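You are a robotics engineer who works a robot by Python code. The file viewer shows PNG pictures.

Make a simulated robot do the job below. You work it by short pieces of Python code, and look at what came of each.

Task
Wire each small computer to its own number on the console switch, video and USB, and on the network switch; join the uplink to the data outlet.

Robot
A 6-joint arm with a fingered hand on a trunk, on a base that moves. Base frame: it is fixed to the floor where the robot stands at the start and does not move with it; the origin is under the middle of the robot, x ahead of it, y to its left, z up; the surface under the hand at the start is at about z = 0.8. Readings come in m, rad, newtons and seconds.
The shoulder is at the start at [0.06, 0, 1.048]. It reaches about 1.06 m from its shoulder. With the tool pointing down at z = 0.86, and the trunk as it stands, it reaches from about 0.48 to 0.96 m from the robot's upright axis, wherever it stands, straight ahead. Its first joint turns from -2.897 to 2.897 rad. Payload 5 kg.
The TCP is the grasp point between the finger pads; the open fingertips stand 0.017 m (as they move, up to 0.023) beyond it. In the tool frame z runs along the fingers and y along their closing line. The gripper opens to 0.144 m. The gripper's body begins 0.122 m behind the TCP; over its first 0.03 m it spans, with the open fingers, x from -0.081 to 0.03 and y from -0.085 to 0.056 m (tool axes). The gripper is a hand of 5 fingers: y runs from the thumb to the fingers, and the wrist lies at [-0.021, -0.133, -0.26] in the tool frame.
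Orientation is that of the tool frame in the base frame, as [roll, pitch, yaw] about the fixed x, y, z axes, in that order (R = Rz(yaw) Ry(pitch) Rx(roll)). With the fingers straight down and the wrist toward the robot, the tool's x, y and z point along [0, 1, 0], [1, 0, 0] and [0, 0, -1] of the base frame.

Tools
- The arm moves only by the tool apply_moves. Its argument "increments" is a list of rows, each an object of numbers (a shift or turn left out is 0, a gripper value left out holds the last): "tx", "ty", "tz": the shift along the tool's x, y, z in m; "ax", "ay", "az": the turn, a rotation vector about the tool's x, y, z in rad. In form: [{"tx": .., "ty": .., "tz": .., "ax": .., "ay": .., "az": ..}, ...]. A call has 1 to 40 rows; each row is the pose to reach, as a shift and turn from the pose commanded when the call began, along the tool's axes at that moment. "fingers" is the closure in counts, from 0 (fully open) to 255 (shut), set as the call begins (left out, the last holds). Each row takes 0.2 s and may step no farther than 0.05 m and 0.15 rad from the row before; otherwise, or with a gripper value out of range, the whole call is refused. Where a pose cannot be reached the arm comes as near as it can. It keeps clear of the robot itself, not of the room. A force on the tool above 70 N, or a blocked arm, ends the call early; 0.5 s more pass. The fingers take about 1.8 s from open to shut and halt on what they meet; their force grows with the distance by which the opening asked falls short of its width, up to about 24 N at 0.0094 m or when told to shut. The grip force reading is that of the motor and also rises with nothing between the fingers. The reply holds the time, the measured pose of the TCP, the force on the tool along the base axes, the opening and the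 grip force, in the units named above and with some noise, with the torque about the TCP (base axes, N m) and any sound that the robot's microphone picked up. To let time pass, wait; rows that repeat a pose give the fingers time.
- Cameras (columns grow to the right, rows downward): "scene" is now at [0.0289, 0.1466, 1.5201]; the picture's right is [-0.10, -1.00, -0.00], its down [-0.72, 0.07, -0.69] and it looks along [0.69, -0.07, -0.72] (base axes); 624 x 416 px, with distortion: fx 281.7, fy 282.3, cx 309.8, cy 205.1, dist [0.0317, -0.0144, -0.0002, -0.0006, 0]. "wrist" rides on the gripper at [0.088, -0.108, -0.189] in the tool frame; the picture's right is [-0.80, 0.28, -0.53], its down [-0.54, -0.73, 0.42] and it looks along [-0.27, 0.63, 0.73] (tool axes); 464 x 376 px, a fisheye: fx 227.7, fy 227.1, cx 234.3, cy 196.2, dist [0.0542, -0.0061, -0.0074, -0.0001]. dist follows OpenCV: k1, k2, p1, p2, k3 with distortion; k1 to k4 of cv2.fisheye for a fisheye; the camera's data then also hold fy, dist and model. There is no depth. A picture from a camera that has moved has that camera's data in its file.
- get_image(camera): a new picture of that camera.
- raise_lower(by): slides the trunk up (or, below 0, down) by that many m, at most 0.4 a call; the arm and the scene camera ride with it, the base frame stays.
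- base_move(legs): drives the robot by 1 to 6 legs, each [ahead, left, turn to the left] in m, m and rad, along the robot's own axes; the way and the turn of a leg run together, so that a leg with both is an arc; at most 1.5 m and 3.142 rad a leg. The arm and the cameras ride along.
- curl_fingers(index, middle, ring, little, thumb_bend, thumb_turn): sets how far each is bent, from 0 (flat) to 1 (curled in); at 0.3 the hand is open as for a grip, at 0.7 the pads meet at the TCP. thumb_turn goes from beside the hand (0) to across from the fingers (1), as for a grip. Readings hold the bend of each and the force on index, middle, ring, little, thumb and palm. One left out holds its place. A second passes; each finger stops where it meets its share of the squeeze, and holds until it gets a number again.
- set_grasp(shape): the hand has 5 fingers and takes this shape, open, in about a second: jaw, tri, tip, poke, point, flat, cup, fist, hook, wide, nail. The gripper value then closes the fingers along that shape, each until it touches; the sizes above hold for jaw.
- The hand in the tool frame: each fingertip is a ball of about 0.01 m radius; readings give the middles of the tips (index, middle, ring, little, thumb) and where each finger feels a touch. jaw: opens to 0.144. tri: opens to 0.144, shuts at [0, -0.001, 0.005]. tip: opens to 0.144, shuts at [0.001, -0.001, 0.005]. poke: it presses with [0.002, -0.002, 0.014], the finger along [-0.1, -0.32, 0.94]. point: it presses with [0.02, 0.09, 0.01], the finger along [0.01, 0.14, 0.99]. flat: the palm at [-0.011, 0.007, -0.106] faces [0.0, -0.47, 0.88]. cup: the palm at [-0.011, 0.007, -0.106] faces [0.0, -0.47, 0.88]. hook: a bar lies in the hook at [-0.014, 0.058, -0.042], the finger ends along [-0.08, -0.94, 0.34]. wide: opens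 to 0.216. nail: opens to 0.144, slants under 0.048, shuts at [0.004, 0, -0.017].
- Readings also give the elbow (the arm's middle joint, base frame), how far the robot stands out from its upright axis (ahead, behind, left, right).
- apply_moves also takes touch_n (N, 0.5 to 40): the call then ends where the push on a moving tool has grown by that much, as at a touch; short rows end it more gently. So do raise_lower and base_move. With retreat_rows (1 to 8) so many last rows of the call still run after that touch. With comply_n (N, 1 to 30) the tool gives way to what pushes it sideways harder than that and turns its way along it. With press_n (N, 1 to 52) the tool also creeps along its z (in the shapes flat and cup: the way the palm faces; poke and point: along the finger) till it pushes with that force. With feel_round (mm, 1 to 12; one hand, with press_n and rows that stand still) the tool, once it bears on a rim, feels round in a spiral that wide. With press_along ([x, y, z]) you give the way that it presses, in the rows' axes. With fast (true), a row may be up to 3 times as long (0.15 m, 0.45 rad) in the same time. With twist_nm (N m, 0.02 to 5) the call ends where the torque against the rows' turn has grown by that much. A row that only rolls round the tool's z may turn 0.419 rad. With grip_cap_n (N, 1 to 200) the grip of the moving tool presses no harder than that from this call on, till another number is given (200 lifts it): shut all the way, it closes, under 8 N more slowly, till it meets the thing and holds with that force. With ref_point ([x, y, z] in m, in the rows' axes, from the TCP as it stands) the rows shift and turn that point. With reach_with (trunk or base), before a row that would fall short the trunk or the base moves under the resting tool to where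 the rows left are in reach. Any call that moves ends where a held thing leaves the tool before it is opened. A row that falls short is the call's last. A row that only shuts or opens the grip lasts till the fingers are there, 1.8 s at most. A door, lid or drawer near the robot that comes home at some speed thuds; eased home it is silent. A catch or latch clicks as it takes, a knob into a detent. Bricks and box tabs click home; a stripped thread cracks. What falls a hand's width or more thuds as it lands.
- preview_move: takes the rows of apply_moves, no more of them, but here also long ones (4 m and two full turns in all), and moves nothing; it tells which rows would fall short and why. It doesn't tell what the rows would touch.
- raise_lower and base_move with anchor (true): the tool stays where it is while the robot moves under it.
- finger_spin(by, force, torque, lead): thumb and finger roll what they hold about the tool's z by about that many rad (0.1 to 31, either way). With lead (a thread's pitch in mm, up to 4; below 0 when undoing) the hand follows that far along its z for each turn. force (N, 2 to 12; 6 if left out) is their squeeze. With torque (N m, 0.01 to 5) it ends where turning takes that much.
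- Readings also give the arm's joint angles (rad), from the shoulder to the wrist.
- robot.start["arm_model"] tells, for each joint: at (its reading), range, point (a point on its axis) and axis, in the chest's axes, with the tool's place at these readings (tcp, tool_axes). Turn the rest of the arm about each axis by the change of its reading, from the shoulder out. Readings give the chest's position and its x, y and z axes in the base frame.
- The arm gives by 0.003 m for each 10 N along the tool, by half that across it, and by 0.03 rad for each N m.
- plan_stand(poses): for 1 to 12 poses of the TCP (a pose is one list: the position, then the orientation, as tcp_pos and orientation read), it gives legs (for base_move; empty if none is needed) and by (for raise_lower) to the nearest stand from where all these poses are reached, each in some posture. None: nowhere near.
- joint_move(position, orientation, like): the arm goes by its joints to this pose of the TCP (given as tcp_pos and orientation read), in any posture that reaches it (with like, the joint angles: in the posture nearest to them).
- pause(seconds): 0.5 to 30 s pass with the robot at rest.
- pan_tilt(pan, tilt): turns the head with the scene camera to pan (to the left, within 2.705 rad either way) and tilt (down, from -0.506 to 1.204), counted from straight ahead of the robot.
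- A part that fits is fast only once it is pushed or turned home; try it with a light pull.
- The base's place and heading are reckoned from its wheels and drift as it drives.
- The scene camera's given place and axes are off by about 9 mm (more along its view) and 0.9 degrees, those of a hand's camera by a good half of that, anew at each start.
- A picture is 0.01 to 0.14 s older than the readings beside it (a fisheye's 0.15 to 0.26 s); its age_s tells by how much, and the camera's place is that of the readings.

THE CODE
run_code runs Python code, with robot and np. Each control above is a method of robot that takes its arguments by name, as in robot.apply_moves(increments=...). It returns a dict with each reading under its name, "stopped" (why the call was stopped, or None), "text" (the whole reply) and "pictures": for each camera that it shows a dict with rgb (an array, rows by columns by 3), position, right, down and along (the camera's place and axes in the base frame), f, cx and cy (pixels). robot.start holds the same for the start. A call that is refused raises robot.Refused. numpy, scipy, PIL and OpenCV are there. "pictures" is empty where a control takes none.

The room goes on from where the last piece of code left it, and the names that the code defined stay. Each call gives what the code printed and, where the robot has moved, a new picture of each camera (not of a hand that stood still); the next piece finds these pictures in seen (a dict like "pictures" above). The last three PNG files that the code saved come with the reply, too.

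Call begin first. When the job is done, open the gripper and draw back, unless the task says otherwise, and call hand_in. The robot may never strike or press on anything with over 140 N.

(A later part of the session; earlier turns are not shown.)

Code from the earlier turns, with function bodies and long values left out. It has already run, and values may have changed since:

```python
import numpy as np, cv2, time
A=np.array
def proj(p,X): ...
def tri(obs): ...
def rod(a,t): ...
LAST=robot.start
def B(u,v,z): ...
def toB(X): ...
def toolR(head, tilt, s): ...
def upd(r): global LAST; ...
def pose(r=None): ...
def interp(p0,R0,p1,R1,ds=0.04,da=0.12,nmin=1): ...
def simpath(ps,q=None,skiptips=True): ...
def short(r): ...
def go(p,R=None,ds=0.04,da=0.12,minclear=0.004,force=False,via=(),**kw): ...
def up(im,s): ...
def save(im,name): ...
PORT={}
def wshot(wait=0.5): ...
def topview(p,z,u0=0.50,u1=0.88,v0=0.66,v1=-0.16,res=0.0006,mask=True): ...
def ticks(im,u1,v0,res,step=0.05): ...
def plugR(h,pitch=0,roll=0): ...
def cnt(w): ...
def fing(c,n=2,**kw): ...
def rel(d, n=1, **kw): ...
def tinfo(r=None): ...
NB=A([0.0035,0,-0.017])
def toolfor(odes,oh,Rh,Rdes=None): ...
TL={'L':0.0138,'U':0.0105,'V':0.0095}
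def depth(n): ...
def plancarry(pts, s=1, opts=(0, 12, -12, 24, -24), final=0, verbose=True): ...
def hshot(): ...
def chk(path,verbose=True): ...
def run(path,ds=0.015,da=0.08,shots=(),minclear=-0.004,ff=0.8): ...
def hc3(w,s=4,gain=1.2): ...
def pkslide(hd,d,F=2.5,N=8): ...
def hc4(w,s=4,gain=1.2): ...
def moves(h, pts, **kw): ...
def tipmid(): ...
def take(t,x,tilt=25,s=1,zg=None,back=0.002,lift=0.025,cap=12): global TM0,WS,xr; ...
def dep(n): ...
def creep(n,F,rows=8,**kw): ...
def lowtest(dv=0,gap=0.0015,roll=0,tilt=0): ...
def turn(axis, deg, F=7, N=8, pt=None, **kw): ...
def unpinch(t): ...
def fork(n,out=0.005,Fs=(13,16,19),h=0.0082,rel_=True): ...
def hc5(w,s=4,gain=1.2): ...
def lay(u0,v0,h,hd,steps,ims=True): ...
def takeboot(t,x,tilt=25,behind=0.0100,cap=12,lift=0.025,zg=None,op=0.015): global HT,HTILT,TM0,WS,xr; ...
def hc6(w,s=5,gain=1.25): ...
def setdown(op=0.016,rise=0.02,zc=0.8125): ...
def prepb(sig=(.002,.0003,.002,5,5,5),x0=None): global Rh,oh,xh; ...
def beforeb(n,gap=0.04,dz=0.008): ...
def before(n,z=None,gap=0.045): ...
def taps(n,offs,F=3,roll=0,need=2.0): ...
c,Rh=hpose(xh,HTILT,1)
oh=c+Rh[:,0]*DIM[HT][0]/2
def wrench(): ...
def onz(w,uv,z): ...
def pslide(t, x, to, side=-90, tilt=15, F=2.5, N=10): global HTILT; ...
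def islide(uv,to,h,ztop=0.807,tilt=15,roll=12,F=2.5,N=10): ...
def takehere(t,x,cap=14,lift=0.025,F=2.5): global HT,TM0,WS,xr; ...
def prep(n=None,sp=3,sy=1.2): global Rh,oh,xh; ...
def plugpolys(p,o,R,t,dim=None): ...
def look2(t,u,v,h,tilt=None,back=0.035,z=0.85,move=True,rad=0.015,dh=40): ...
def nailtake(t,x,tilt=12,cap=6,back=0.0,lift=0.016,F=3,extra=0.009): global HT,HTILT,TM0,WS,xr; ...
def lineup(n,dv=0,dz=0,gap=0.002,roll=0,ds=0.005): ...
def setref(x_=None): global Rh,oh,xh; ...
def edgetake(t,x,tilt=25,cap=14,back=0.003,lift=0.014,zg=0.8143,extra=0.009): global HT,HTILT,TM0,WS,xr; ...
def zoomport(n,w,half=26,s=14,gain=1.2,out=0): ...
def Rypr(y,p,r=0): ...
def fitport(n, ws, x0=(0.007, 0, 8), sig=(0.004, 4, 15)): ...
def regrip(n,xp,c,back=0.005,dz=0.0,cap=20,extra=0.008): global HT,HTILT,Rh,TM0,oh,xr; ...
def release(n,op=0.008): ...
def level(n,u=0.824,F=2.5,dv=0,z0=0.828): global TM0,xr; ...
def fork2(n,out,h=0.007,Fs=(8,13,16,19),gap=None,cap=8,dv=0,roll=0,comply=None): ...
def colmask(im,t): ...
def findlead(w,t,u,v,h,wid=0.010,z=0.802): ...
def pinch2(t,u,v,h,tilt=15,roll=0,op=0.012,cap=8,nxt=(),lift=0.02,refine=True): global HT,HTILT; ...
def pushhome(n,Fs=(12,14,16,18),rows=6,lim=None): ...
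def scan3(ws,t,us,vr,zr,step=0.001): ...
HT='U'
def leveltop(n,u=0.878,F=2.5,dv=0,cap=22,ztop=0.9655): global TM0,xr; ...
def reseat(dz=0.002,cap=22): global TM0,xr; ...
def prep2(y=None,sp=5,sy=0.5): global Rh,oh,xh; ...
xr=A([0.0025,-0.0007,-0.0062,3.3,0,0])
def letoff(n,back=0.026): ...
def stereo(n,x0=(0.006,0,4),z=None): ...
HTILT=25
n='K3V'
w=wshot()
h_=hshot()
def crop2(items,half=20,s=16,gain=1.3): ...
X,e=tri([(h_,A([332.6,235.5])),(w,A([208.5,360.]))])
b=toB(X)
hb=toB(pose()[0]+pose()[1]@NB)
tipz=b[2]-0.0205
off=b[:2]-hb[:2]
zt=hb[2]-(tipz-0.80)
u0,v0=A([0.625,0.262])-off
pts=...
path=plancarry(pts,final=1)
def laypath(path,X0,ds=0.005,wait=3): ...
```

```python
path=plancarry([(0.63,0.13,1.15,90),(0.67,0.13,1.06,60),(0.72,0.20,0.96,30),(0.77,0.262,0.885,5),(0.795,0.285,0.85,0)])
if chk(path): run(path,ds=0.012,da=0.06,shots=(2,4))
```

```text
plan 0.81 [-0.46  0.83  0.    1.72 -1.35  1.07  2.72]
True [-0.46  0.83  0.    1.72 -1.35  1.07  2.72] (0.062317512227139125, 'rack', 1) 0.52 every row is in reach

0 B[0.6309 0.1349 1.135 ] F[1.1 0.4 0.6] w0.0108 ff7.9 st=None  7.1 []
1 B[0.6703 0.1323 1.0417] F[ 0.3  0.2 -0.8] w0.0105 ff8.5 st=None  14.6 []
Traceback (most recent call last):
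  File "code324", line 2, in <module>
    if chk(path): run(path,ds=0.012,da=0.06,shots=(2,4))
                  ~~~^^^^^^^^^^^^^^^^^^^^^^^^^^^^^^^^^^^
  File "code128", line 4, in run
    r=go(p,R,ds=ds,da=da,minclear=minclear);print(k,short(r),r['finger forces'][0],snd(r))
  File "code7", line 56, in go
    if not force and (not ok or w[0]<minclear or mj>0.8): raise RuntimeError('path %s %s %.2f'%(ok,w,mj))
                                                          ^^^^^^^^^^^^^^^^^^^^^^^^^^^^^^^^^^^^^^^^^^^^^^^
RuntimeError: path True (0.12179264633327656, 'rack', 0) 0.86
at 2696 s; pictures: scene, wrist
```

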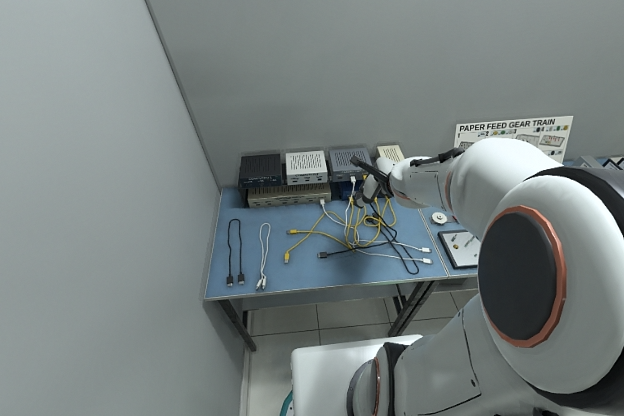

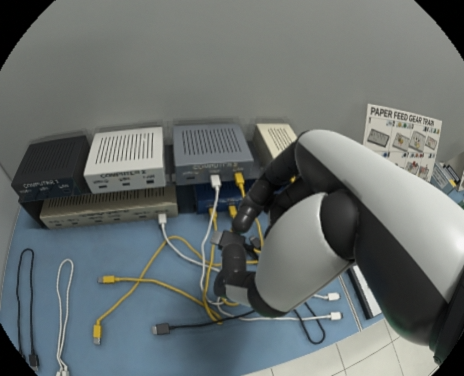

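```python
print(LAST['joint angles'])
def plancarry(pts,s=1,opts=(0,12,-12,24,-24),final=0,verbose=True,sign=-1):
    p0,R0=pose();beam=[(0,A(LAST['joint angles']),p0,R0,[])]
    for k,(u,v,z,h) in enumerate(pts):
        new=[];last=k==len(pts)-1
        for dt,dr in ([(0,0)] if last and final==0 else [(a,b) for a in opts for b in (0,15,-15)]):
            R=rod(plugR(h)[:,0],np.radians(dr))@toolR(h,HTILT+dt,s);p=B(u,v,z)-R@NB
            for c,q,pp,RR,path in beam:
                ok,q2,w,mj=simpath(interp(pp,RR,p,R,0.02,0.08),q,skiptips=False)
                if ok and w[0]>0.006 and mj<0.5 and (sign is None or q2[5]*sign>0.2): new.append((c+mj+abs(dt)/60+abs(dr)/50,q2,p,R,path+[(p,R)]))
        if not new: print('no way at',k);return None
        new.sort(key=lambda b:b[0]);beam=new[:5]
    if verbose: print('plan',round(beam[0][0],2),np.round(beam[0][1],2))
    return beam[0][4]
for pts in ([(0.68,0.16,1.0,75),(0.70,0.20,0.92,75),(0.73,0.23,0.90,45),(0.77,0.262,0.885,10),(0.795,0.285,0.85,0)],
            [(0.68,0.16,1.0,60),(0.70,0.20,0.92,60),(0.73,0.23,0.90,35),(0.77,0.262,0.885,10),(0.795,0.285,0.85,0)]):
    path=plancarry(pts)
    if path and chk(path): break
```

```text
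[0.264, -0.122, 0.0, 2.45, -1.913, -0.199, 2.506]
plan 0.96 [-0.46  0.83  0.    1.72  2.37 -1.07  0.16]
True [-0.46  0.83  0.    1.72  2.37 -1.07  0.16] (0.06231330310692786, 'rack', 1) 0.36 every row is in reach
at 2696 s; pictures: scene, wrist
```

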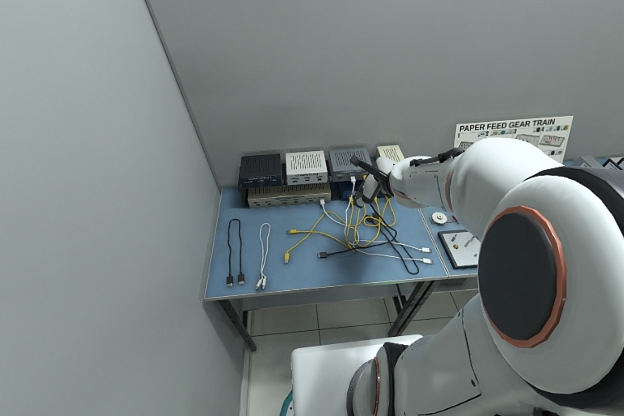

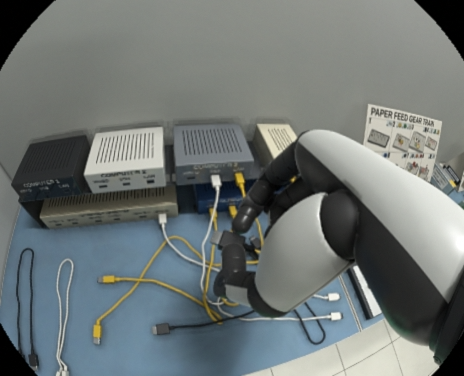

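```python
run(path,ds=0.012,da=0.05,shots=(2,4));print(LAST['joint angles']);im=prep(n,sp=4);save(np.clip(im*1.3,0,255).astype(np.uint8),'b.png')
```

```text
0 B[0.6811 0.1651 0.9841] F[-1.1 -0.5  0.2] w0.0104 ff7.8 st=None  13.2 []
1 B[0.7034 0.2038 0.9027] F[-0.3 -0.7  0.3] w0.0104 ff8.3 st=None  7.0 []
2 B[0.7301 0.2337 0.8836] F[-0.3  0.2 -0.3] w0.0102 ff8.0 st=None  7.7 []
3 B[0.7742 0.2634 0.8673] F[0.  0.3 0.1] w0.0100 ff8.0 st=None  13.5 []
4 B[0.7984 0.283  0.8333] F[ 1.2 -0.6  0. ] w0.0105 ff8.1 st=None  11.1 []
[-0.454, 0.82, 0.0, 1.724, 2.363, -1.058, 0.154]
hand [ 0.0036 -0.0025 -0.005  -1.93   -1.4741  0.1162] ref [ 0.0028 -0.0031 -0.0039 -3.2805 -0.2389  0.0615] w 0.0099 ff[7.5, 0.0, 0.0, 0.0, 7.4, 0.0] tipI[0.0044, 0.0145, -0.0155] tipT[0.0045, -0.0188, -0.0164] touchI[-0.0013, 0.0086, -0.0078] touchT[-0.0019, -0.0106, -0.0051]
at 2710 s; pictures: scene, wrist, a.png, b.png
```

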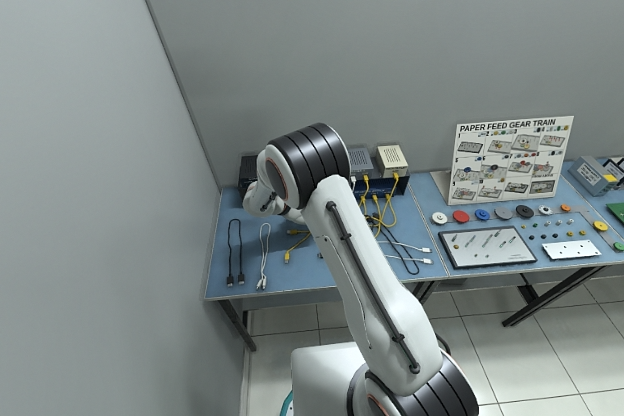

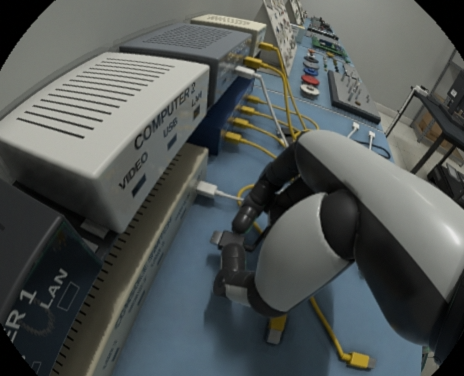

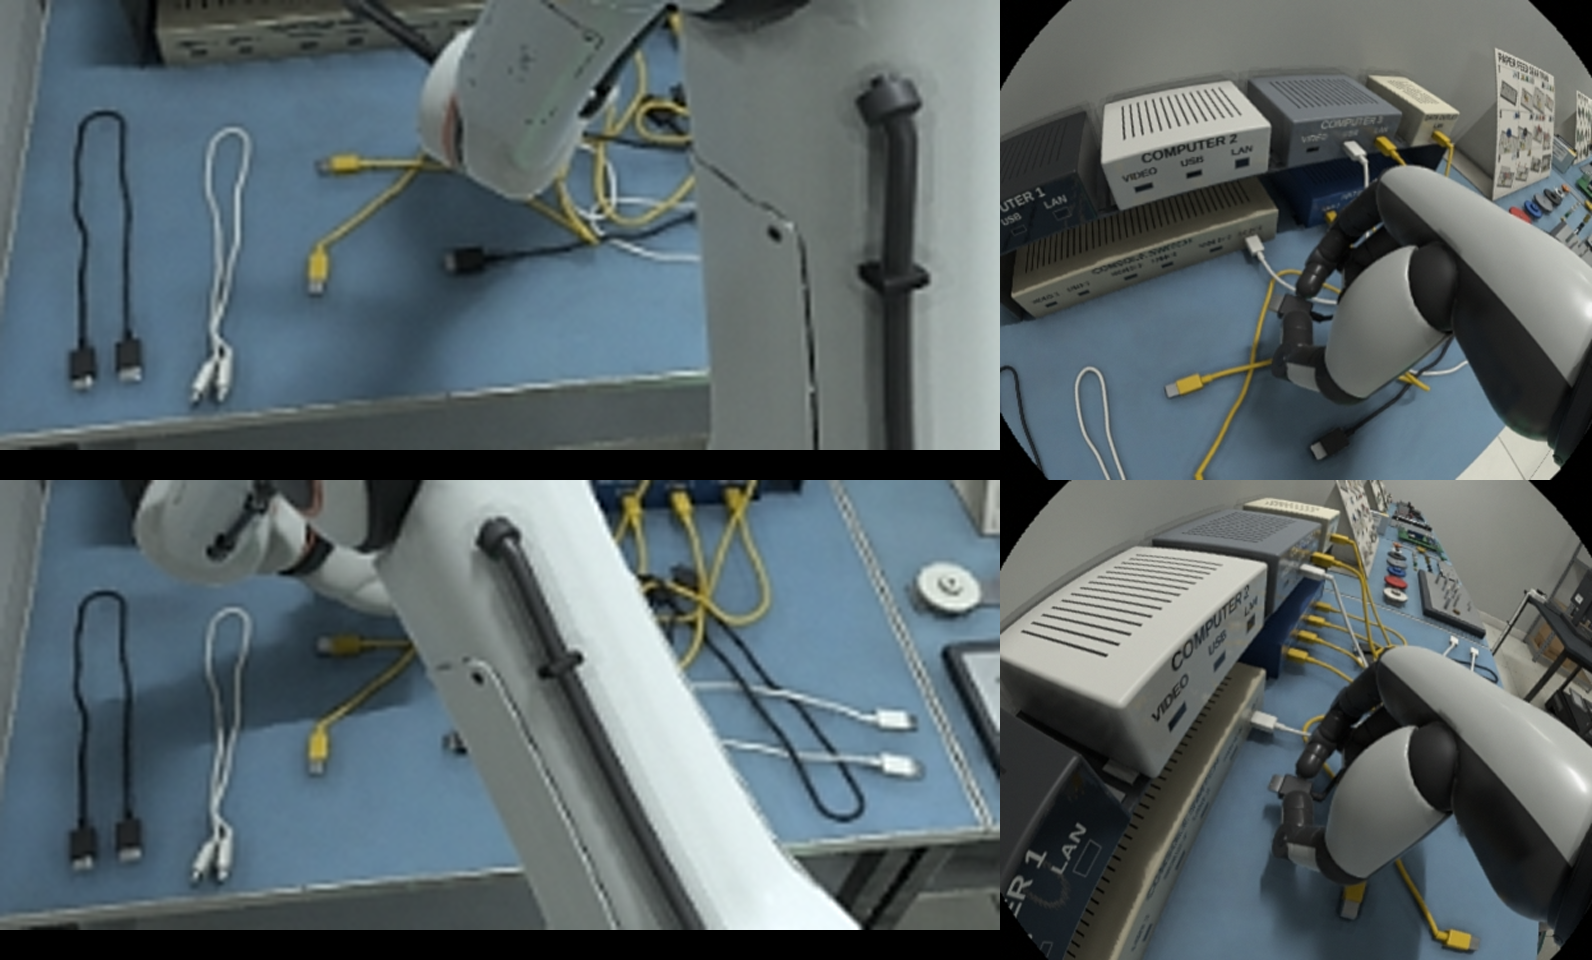

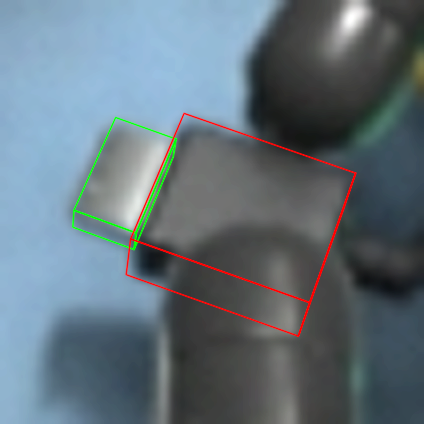

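```python
im=level(n,dv=0.024,u=0.826);save(np.clip(im*1.3,0,255).astype(np.uint8),'a.png')
```

```text
zc 0.8187 ff[16.5, 0.1, 0.0, 0.1, 16.0, 0.1] tipI[0.0044, 0.0145, -0.0155] tipT[0.0033, -0.0209, -0.0164] touchI[-0.0021, 0.008, -0.0075] touchT[-0.002, -0.0113, -0.0073] 0.0106
flatref [ 0.003  -0.0017 -0.0037 -1.462  -0.0592  0.2518]
hand [ 0.0026 -0.0018 -0.0026 -1.373   3.1478  0.2044] ref [ 0.003  -0.0017 -0.0037 -1.462  -0.0592  0.2518] w 0.0105 ff[7.9, 0.0, 0.0, 0.0, 7.6, 0.1] tipI[0.0044, 0.0145, -0.0155] tipT[0.0038, -0.0195, -0.0168] touchI[-0.0016, 0.0077, -0.0061] touchT[-0.0014, -0.0123, -0.0055]
at 2719 s; pictures: scene, wrist, a.png
```

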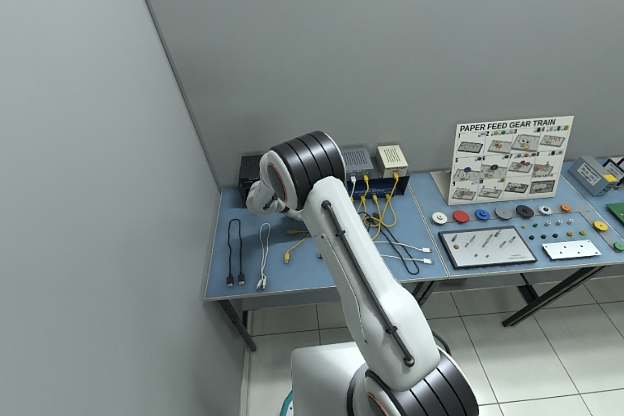

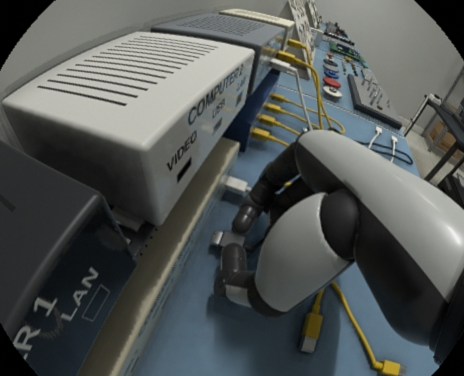

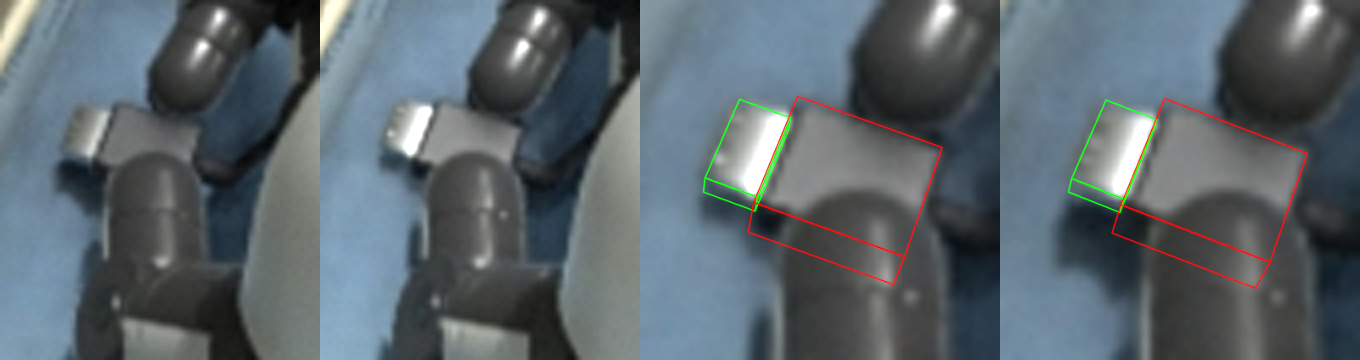

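```python
setref([0.0028,-0.0017,-0.0035,-1.4,0.5,0]);rel([0,0,0.004]);lineup(n,0,0);w1=wshot();print(depth(n),LAST['width']);d,w,r=creep(n,3,rows=10);wrench()
save(np.hstack([zoomport(n,w_,s=8,out=o_,gain=1.6) for w_,o_ in ((w1,0.0115),(w,0.008))]),'a.png')
```

```text
align corr mm [ 0.7  0.1 -0.2]
[-0.9399  1.0972  0.1495] 0.0105
creep 3 N depth [1.6 0.6 1.2] F [-2.8 -1.   0.5] ff[15.9, 0.1, 0.1, 0.1, 14.9, 0.0] tipI[0.0043, 0.0155, -0.0137] tipT[0.0034, -0.0193, -0.0179] touchI[-0.0018, 0.0083, -0.0057] touchT[-0.0017, -0.011, -0.007] []
F [-2.71 -1.    0.02] torque about tip Nmm [ -4. -16.  17.] rt [0.0217 0.0018 0.0042]
at 2730 s; pictures: scene, wrist, a.png
```

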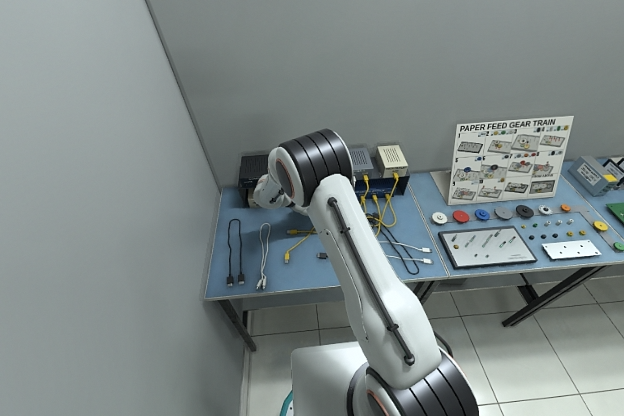

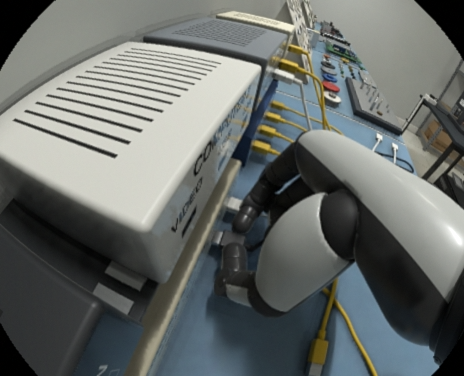

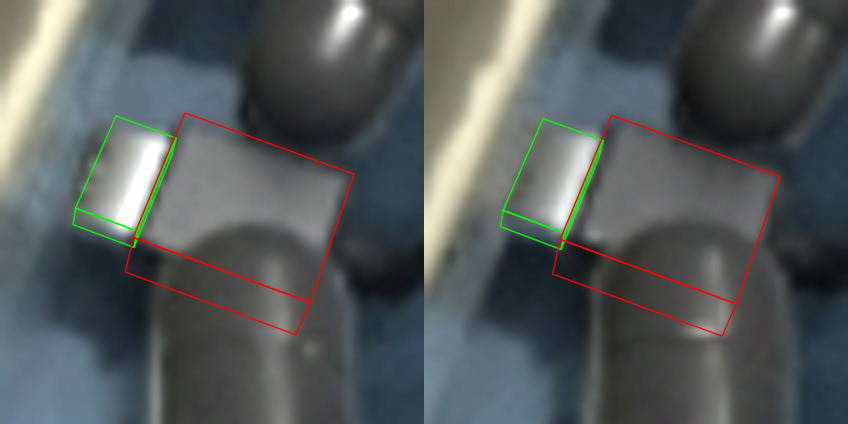

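```python
rel([0,-0.0005,-0.0003]);d,w1,r=turn(0,-2,5);d,w2,r=turn(0,3.5,6.5);wrench();d,w3,r=turn(0,-1.5,8);wrench();print(LAST['width'])
save(np.hstack([zoomport(n,w_,s=8,out=0.005,gain=1.6) for w_ in (w1,w2,w3)]),'a.png')
```

```text
turn 0 -2 depth [ 2.8 -1.2  1.5] F [-5.4  0.1 -0.1] ff[15.7, 0.0, 0.0, 0.1, 15.8, 0.0] tipI[0.0047, 0.0155, -0.015] tipT[0.0034, -0.0193, -0.0179] touchI[-0.0023, 0.0092, -0.0061] touchT[-0.003, -0.0109, -0.0077] []
turn 0 3.5 depth [ 3.9 -1.8  0.2] F [-7.1 -1.4  0.6] ff[15.5, 0.0, 0.1, 0.0, 14.1, 0.0] tipI[0.0066, 0.0153, -0.0153] tipT[0.0051, -0.0188, -0.0162] touchI[0.0005, 0.0098, -0.0067] touchT[-0.0007, -0.0107, -0.0061] []
F [-1.37  0.07  0.31] torque about tip Nmm [-16.   8.  13.] rt [0.0217 0.0017 0.0044]
turn 0 -1.5 depth [10.8 -2.1 -0.2] F [-7.3 -0.4  1.4] ff[15.8, 0.1, 0.0, 0.0, 16.0, 0.1] tipI[0.0053, 0.0153, -0.0152] tipT[0.0023, -0.0194, -0.0183] touchI[-0.0018, 0.0089, -0.0072] touchT[-0.0034, -0.011, -0.0075] []
F [-7.2  -0.44  0.88] torque about tip Nmm [ 0. -1. 10.] rt [0.0217 0.0017 0.0042]
0.0104
at 2744 s; pictures: scene, wrist, a.png
```

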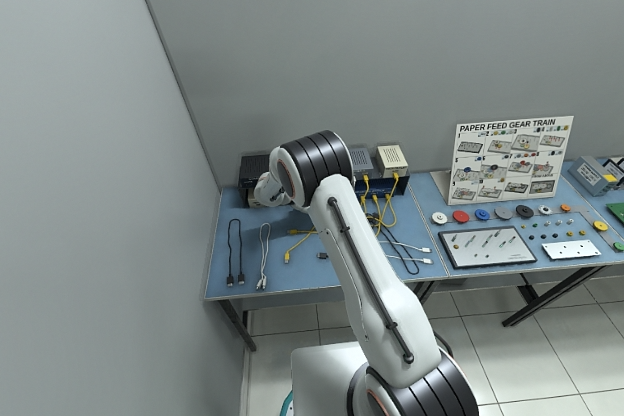

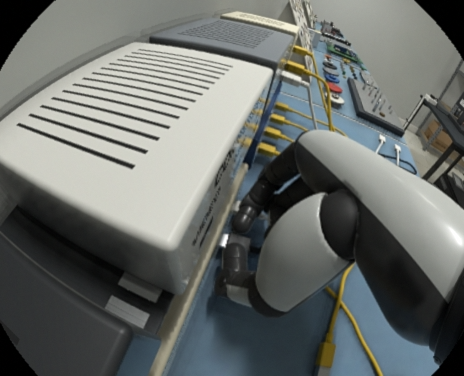

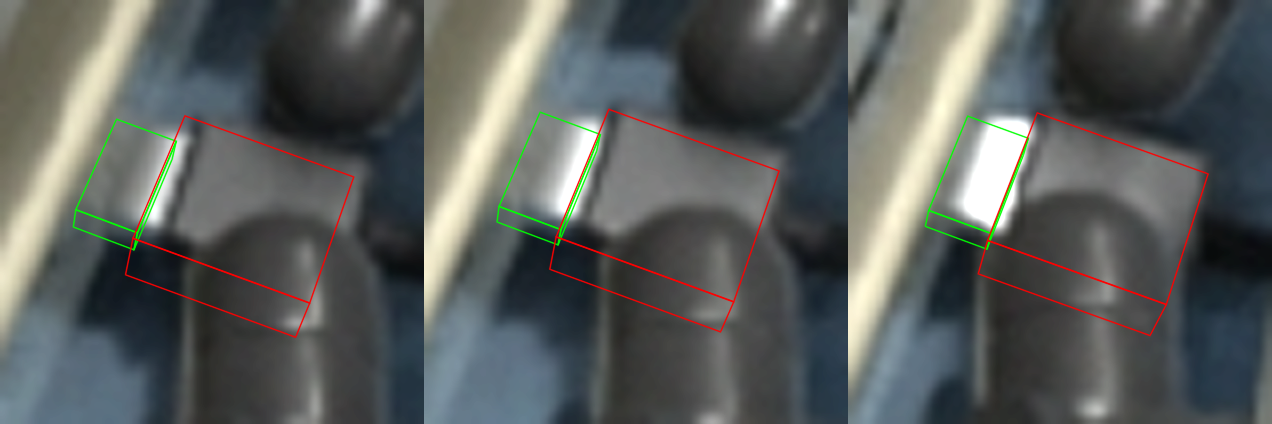

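```python
xp,c,im0=letoff(n,back=0.030);xp,c,im=stereo(n,x0=(0.005,0,2),z=0.875);save(np.clip(np.hstack([im0,im])*1.4,0,255).astype(np.uint8),'a.png')
```

```text
F [-2.4  1.5 -0.9]
B[0.8511 0.2605 0.8171] F[-0.4 -0.4 -0.5] w0.0173 ff0.0 st=None  ff[0.1, 0.0, 0.1, 0.0, 0.1, 0.1] tipI[0.0035, 0.0196, -0.0147] tipT[0.003, -0.0206, -0.0163] touchINone touchTNone
out 6.7 yaw -1.6 pitch 4.5 [0.  0.2 0.3] centre [0.8447 0.2621 0.818 ]
out 5.4 yaw -1.4 pitch 4.3 [0.  0.1 0.3] centre [0.846  0.262  0.8182]
out 5.6 yaw -1.7 pitch 3.8 [0.  0.2 0.2] centre [0.8457 0.2621 0.8183]
at 2754 s; pictures: scene, wrist, a.png
```

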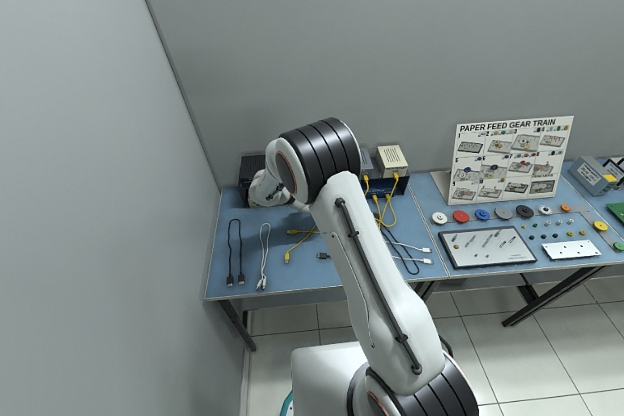

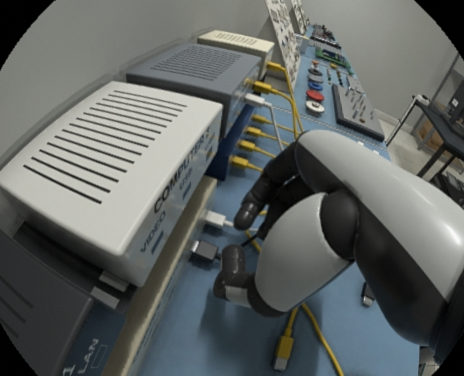

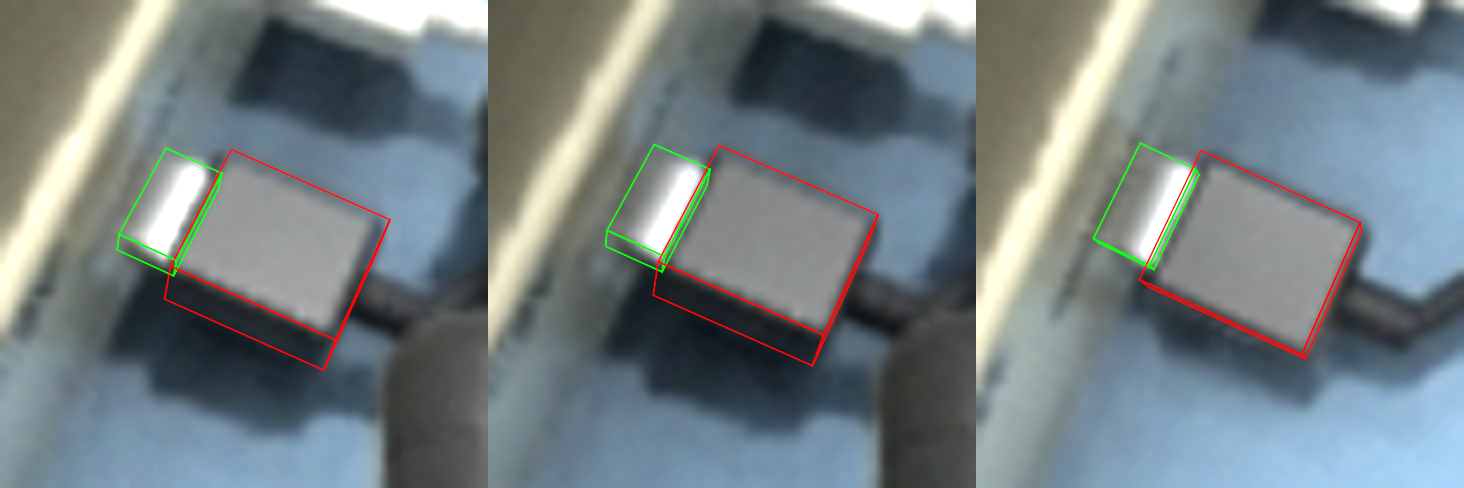

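```python
rel([-0.012,0,0],n=2);fing(cnt(0.014),n=3);got,im=fork2(n,0.0057,h=0.0052,dv=0.0008,roll=-2,Fs=(5,10,14,17,20),cap=10);print(got);save(np.clip(im*1.4,0,255).astype(np.uint8),'a.png')
```

```text
boot B[0.825  0.2598 0.807 ] F[-1.9  0.   0. ] w0.0000 ff9.7 st=None  ff[6.8, 0.0, 0.1, 0.0, 7.1, 0.0] tipI[0.005, 0.0056, -0.0153] tipT[0.0026, -0.0145, -0.0177] touchI[0.0064, 0.001, -0.007] touchT[0.0026, -0.0071, -0.0069]
5 ball-rear -19.4 dz 2.8 [-4.9 -1.   0.1] ff[12.3, 0.0, 0.0, 0.1, 9.9, 0.0] tipI[0.006, 0.0063, -0.0147] tipT[0.003, -0.0136, -0.0166] touchI[0.0076, 0.0016, -0.0075] touchT[0.004, -0.0064, -0.0078] []
10 ball-rear -19.0 dz 3.1 [-8.8 -1.   0.1] ff[15.5, 0.0, 0.0, 0.0, 10.2, 0.0] tipI[0.0066, 0.0075, -0.0164] tipT[0.003, -0.0136, -0.0166] touchI[0.008, 0.0023, -0.0071] touchT[0.0028, -0.007, -0.0076] []
14 ball-rear -18.5 dz 4.0 [-12.4  -1.4   0.5] ff[21.7, 0.0, 0.1, 0.0, 10.7, 0.0] tipI[0.0066, 0.0075, -0.0164] tipT[0.0018, -0.0143, -0.0177] touchI[0.0084, 0.0028, -0.0084] touchT[0.0034, -0.007, -0.0067] []
17 ball-rear -15.8 dz 5.0 [-15.9  -1.4   1.1] ff[22.8, 0.0, 0.1, 0.0, 10.5, 0.0] tipI[0.0066, 0.0075, -0.0164] tipT[0.0018, -0.0143, -0.0177] touchI[0.0078, 0.003, -0.008] touchT[0.0031, -0.0071, -0.0059] []
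20 ball-rear -13.1 dz 4.1 [-17.6  -2.2   2.4] ff[24.5, 0.1, 0.0, 0.0, 11.5, 0.0] tipI[0.0066, 0.0075, -0.0164] tipT[0.0027, -0.0133, -0.0174] touchI[0.0078, 0.003, -0.0081] touchT[0.0035, -0.0059, -0.0082] ['heard: snap']
ball-rear -13.1 []
out 2.1 yaw -1.0 pitch -1.6 [0.1 0.5 0.7] centre [0.8493 0.2618 0.8199]
True
at 2778 s; pictures: scene, wrist, a.png
```

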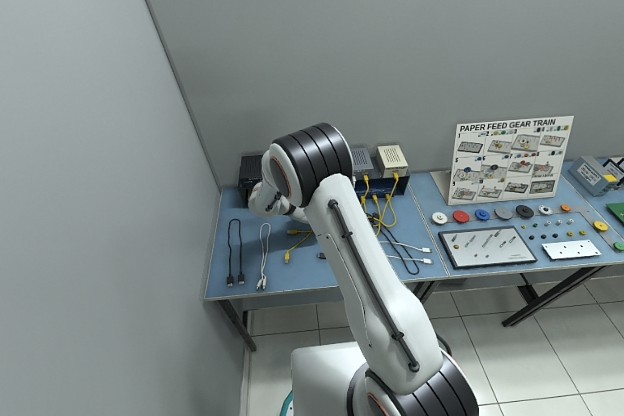

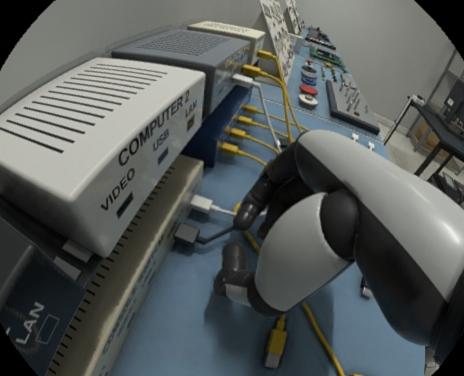

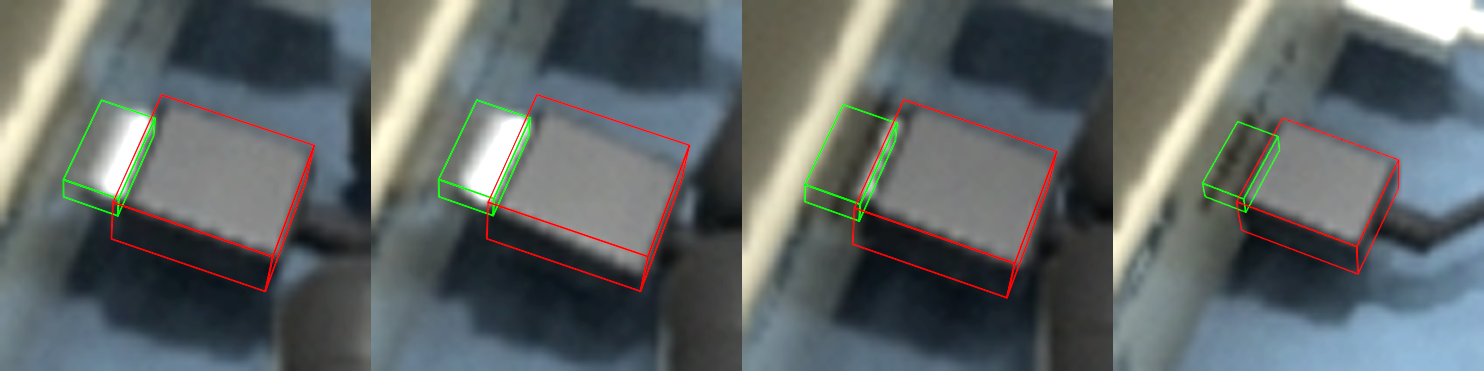

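```python
rel([-0.03,0.01,0.05],n=3);x,im0,w=look2('V',0.625,0.24,85,tilt=25)
save(np.hstack([cv2.resize(im0,(600,600)),cv2.resize(ticks(topview(w,0.805,0.52,0.88,0.42,0.06,0.0006),0.88,0.42,0.0006),(600,600))]),'a.png')
```

```text
plug [ 0.6222  0.2423 76.6996] coarse [ 0.622  0.242 73.   ] 0.9
at 2782 s; pictures: scene, wrist, a.png
```

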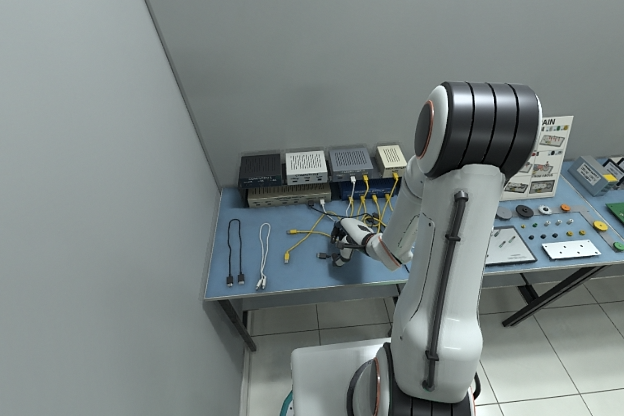

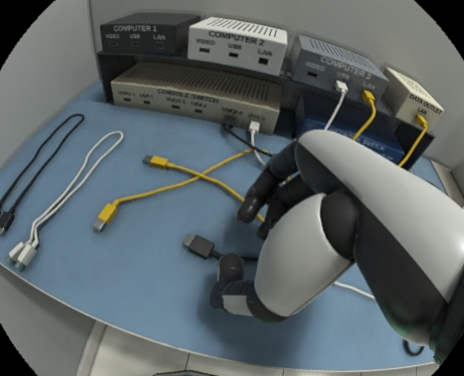

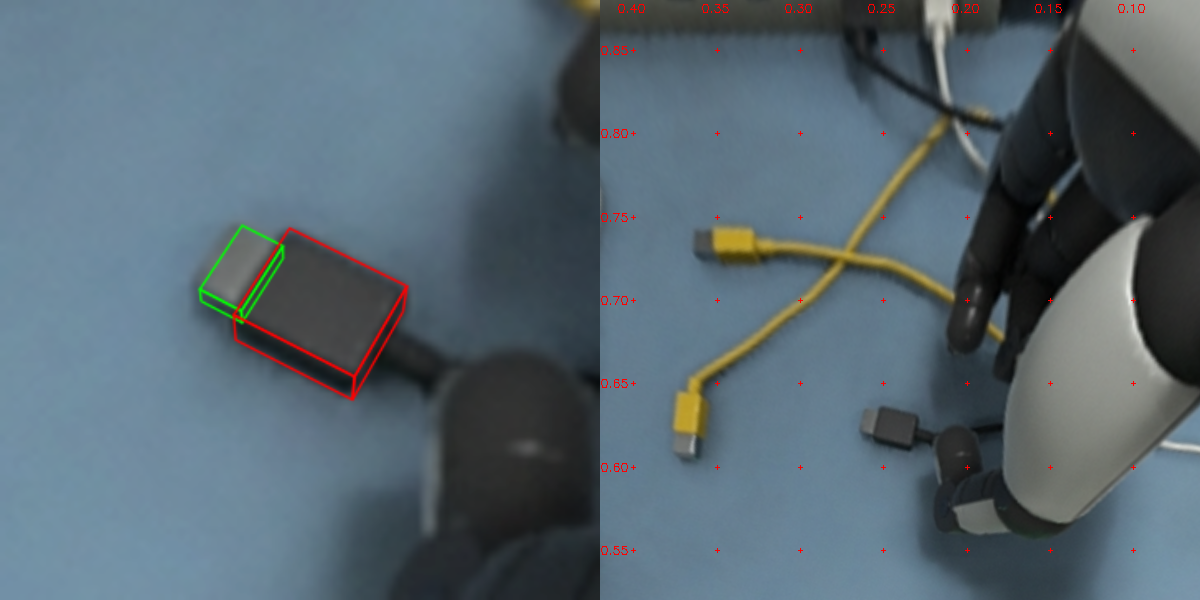

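```python
n='P3V';im=edgetake('V',x,back=0.005,zg=0.8166,lift=0.02,cap=20);save(np.clip(im*1.4,0,255).astype(np.uint8),'b.png')
path=plancarry([(0.66,0.23,0.90,60),(0.72,0.20,0.96,25),(0.79,0.165,0.985,0)])
if path and chk(path): run(path,ds=0.012,da=0.05,shots=(2,));xh=xr.copy();im1=prep2();save(np.clip(im1*1.4,0,255).astype(np.uint8),'c.png')
```

```text
down zc 0.8126 ff[0.6, 0.1, 0.0, 0.0, 1.1, 0.0] tipI[0.0028, 0.0241, -0.016] tipT[0.003, -0.0251, -0.0186] touchI[-0.0027, 0.0166, -0.0073] touchT[-0.0018, -0.0174, -0.0061]
zc 0.8173
shut zc 0.8178 B[0.6235 0.2419 0.8009] F[0.4 0.4 2. ] w0.0116 ff9.2 st=None  ff[9.3, 0.1, 0.0, 0.0, 9.0, 0.1] tipI[0.0039, 0.0159, -0.015] tipT[0.0025, -0.0183, -0.0166] touchI[-0.0004, 0.0088, -0.0082] touchT[-0.0025, -0.0109, -0.0073]
up B[0.6239 0.2413 0.8194] F[-0.2  0.5  0.1] w0.0110 ff9.1 st=None  ff[8.3, 0.1, 0.0, 0.0, 8.4, 0.0] tipI[0.0039, 0.0159, -0.015] tipT[0.0025, -0.0183, -0.0166] touchI[-0.0009, 0.0077, -0.0077] touchT[-0.0025, -0.0115, -0.0064]
flatref [ 0.0033 -0.002  -0.0041 -2.1682 -0.1308  0.1542]
plan 0.47 [-0.25  0.46  0.    1.92  2.36 -1.02 -0.12]
True [-0.25  0.46  0.    1.92  2.36 -1.02 -0.12] (0.07465155998315434, 'table', 1) 0.24 every row is in reach

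0 B[0.6613 0.2337 0.8838] F[-0.   0.1  0.9] w0.0097 ff9.2 st=None  15.2 []
1 B[0.7238 0.2023 0.9409] F[ 0.1 -0.4 -0.5] w0.0098 ff9.2 st=None  12.7 []
2 B[0.7947 0.1641 0.971 ] F[-0.3  0.2 -0.6] w0.0098 ff8.9 st=None  17.6 []
hand [ 0.0039 -0.002  -0.006  -2.3497 -3.0109 -0.0174] ref [ 0.0033 -0.002  -0.0041 -2.1682 -0.1308  0.1542] w 0.0107 ff[9.3, 0.0, 0.0, 0.0, 9.3, 0.1] tipI[0.0043, 0.015, -0.0147] tipT[0.0033, -0.0197, -0.0161] touchI[-0.0003, 0.0083, -0.0074] touchT[-0.0021, -0.0114, -0.0076]
at 2804 s; pictures: scene, wrist, b.png, a.png, c.png
```

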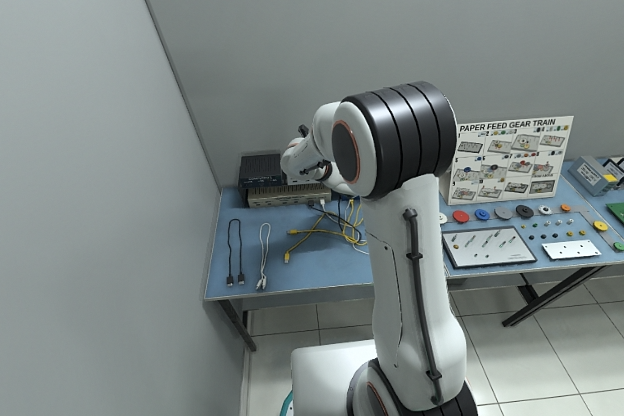

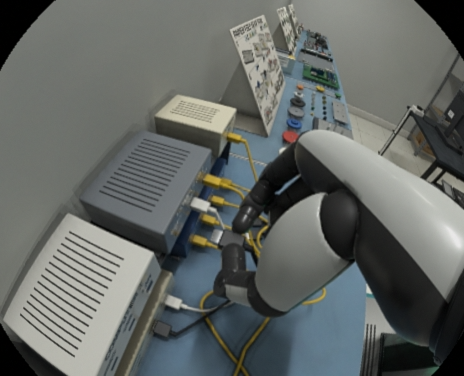

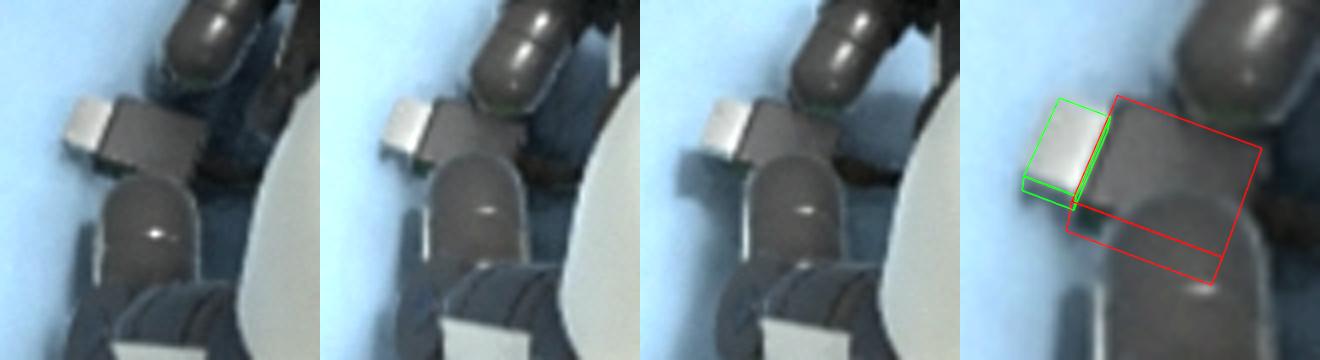

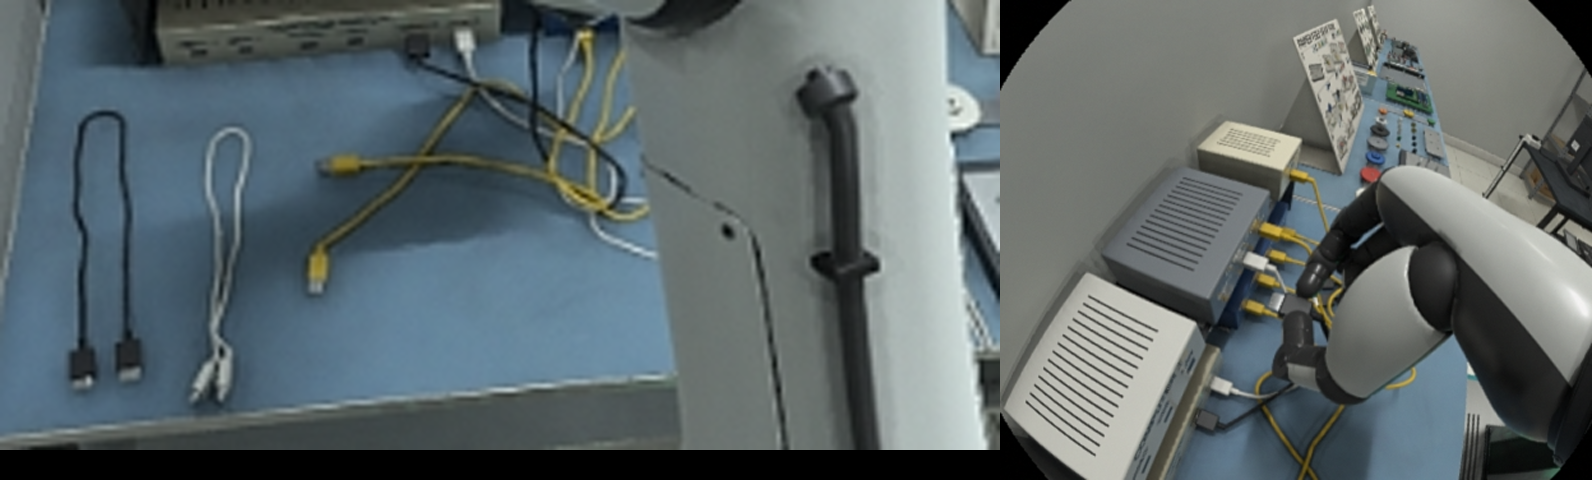

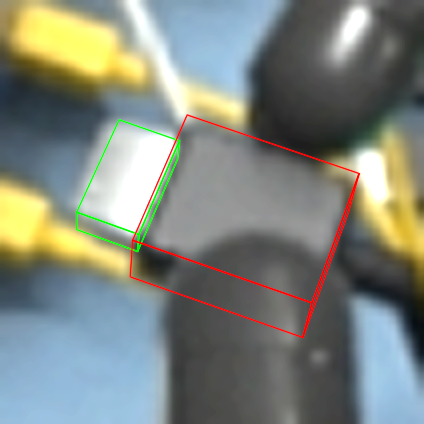

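```python
print(short(LAST),tinfo(),n,HT,HTILT,xr)
im=leveltop(n,cap=20);save(im,'a.png')
```

```text
B[0.7946 0.1644 0.9709] F[-0.1 -0.   0.3] w0.0107 ff9.1 st=None  ff[9.3, 0.0, 0.0, 0.0, 9.3, 0.1] tipI[0.0043, 0.015, -0.0147] tipT[0.0033, -0.0197, -0.0161] touchI[-0.0003, 0.0083, -0.0074] touchT[-0.0021, -0.0114, -0.0076] P3V V 25 [ 0.0033 -0.002  -0.0041 -2.1682 -0.1308  0.1542]
zc 0.9838 ff[17.8, 0.0, 0.1, 0.1, 18.7, 0.0] tipI[0.0056, 0.0155, -0.0149] tipT[0.0031, -0.0186, -0.0159] touchI[-0.0006, 0.008, -0.0076] touchT[-0.0012, -0.0113, -0.007] 0.0106 [-0.42, 0.65, 2.41]
hand [ 0.0041 -0.002  -0.0049  0.543   0.0167  0.0163] ref [ 0.0033 -0.002  -0.0041 -2.1682  0.      0.1542] w 0.0106 ff[17.8, 0.0, 0.1, 0.0, 18.8, 0.0] tipI[0.0056, 0.0155, -0.0149] tipT[0.0031, -0.0186, -0.0159] touchI[-0.0007, 0.0078, -0.0071] touchT[-0.0017, -0.012, -0.0068]
plug centre [0.8823 0.1569 0.973 ] expected z 0.9705
hand [ 0.0042 -0.0022 -0.0056 -1.1092  0.1044  0.0587] ref [ 0.0041 -0.002  -0.0049  0.543   0.0167  0.0163] w 0.0104 ff[8.8, 0.0, 0.1, 0.0, 8.7, 0.1] tipI[0.0034, 0.0152, -0.015] tipT[0.0038, -0.0196, -0.0177] touchI[-0.0006, 0.0082, -0.0085] touchT[-0.0014, -0.0122, -0.0076]
at 2816 s; pictures: scene, wrist, a.png
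```

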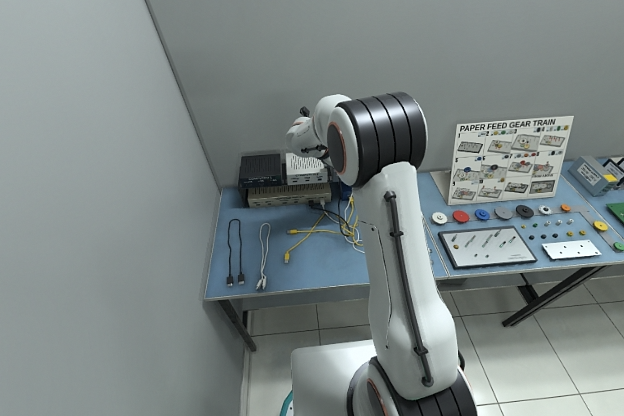

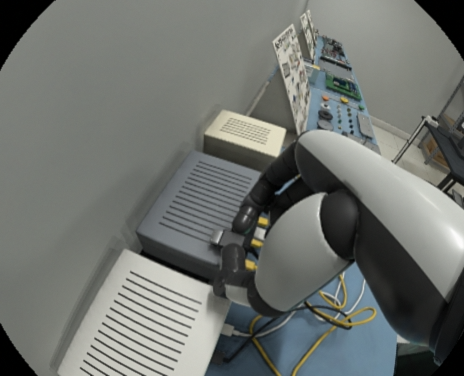

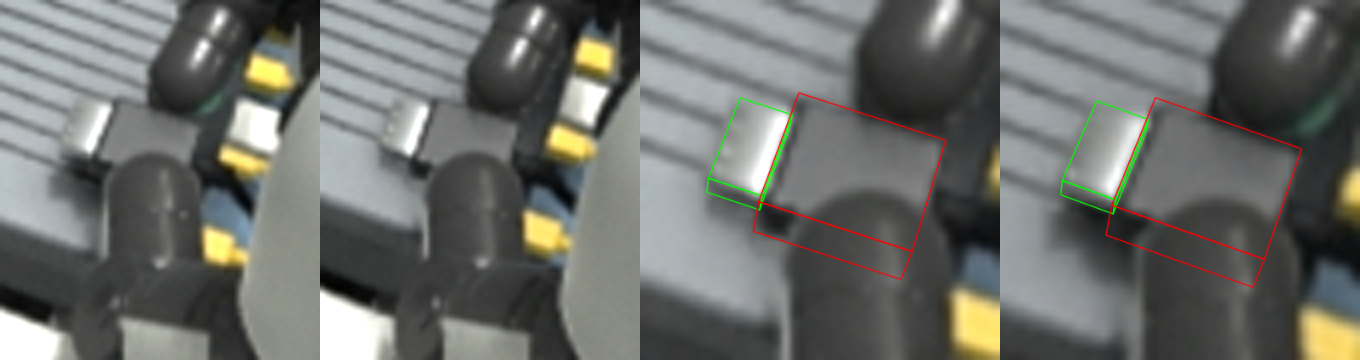

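```python
xr=A([.0041,-.002,-.0052,-1.0,0,0]);setref(xr)
rel([-0.065,0,0.002],n=8)
p,R=toolfor(PORT[n]+B(-TL[HT]-0.016,0,0.045),oh,Rh);go(p,R,ds=0.006,minclear=-0.004)
p,R=toolfor(PORT[n]+B(-TL[HT]-0.016,0,0),oh,Rh);go(p,R,ds=0.006,minclear=-0.004)
im=prep2();print(short(LAST));w=wshot()
save(np.hstack([im,cv2.resize(zoomport(n,w,out=TL[HT]+0.016),im.shape[:2])]),'a.png')
```

```text
hand [ 0.0041 -0.002  -0.0052 -1.5406  1.0379  0.0824] ref [ 0.0041 -0.002  -0.0052 -1.      0.      0.    ] w 0.0104 ff[8.8, 0.0, 0.0, 0.0, 8.8, 0.1] tipI[0.0034, 0.0152, -0.015] tipT[0.0038, -0.0196, -0.0177] touchI[-0.0012, 0.0085, -0.0078] touchT[-0.0005, -0.0125, -0.0072]
B[0.8254 0.1494 0.9263] F[-1.2 -0.3  0.5] w0.0104 ff8.3 st=None
at 2822 s; pictures: scene, wrist, a.png
```

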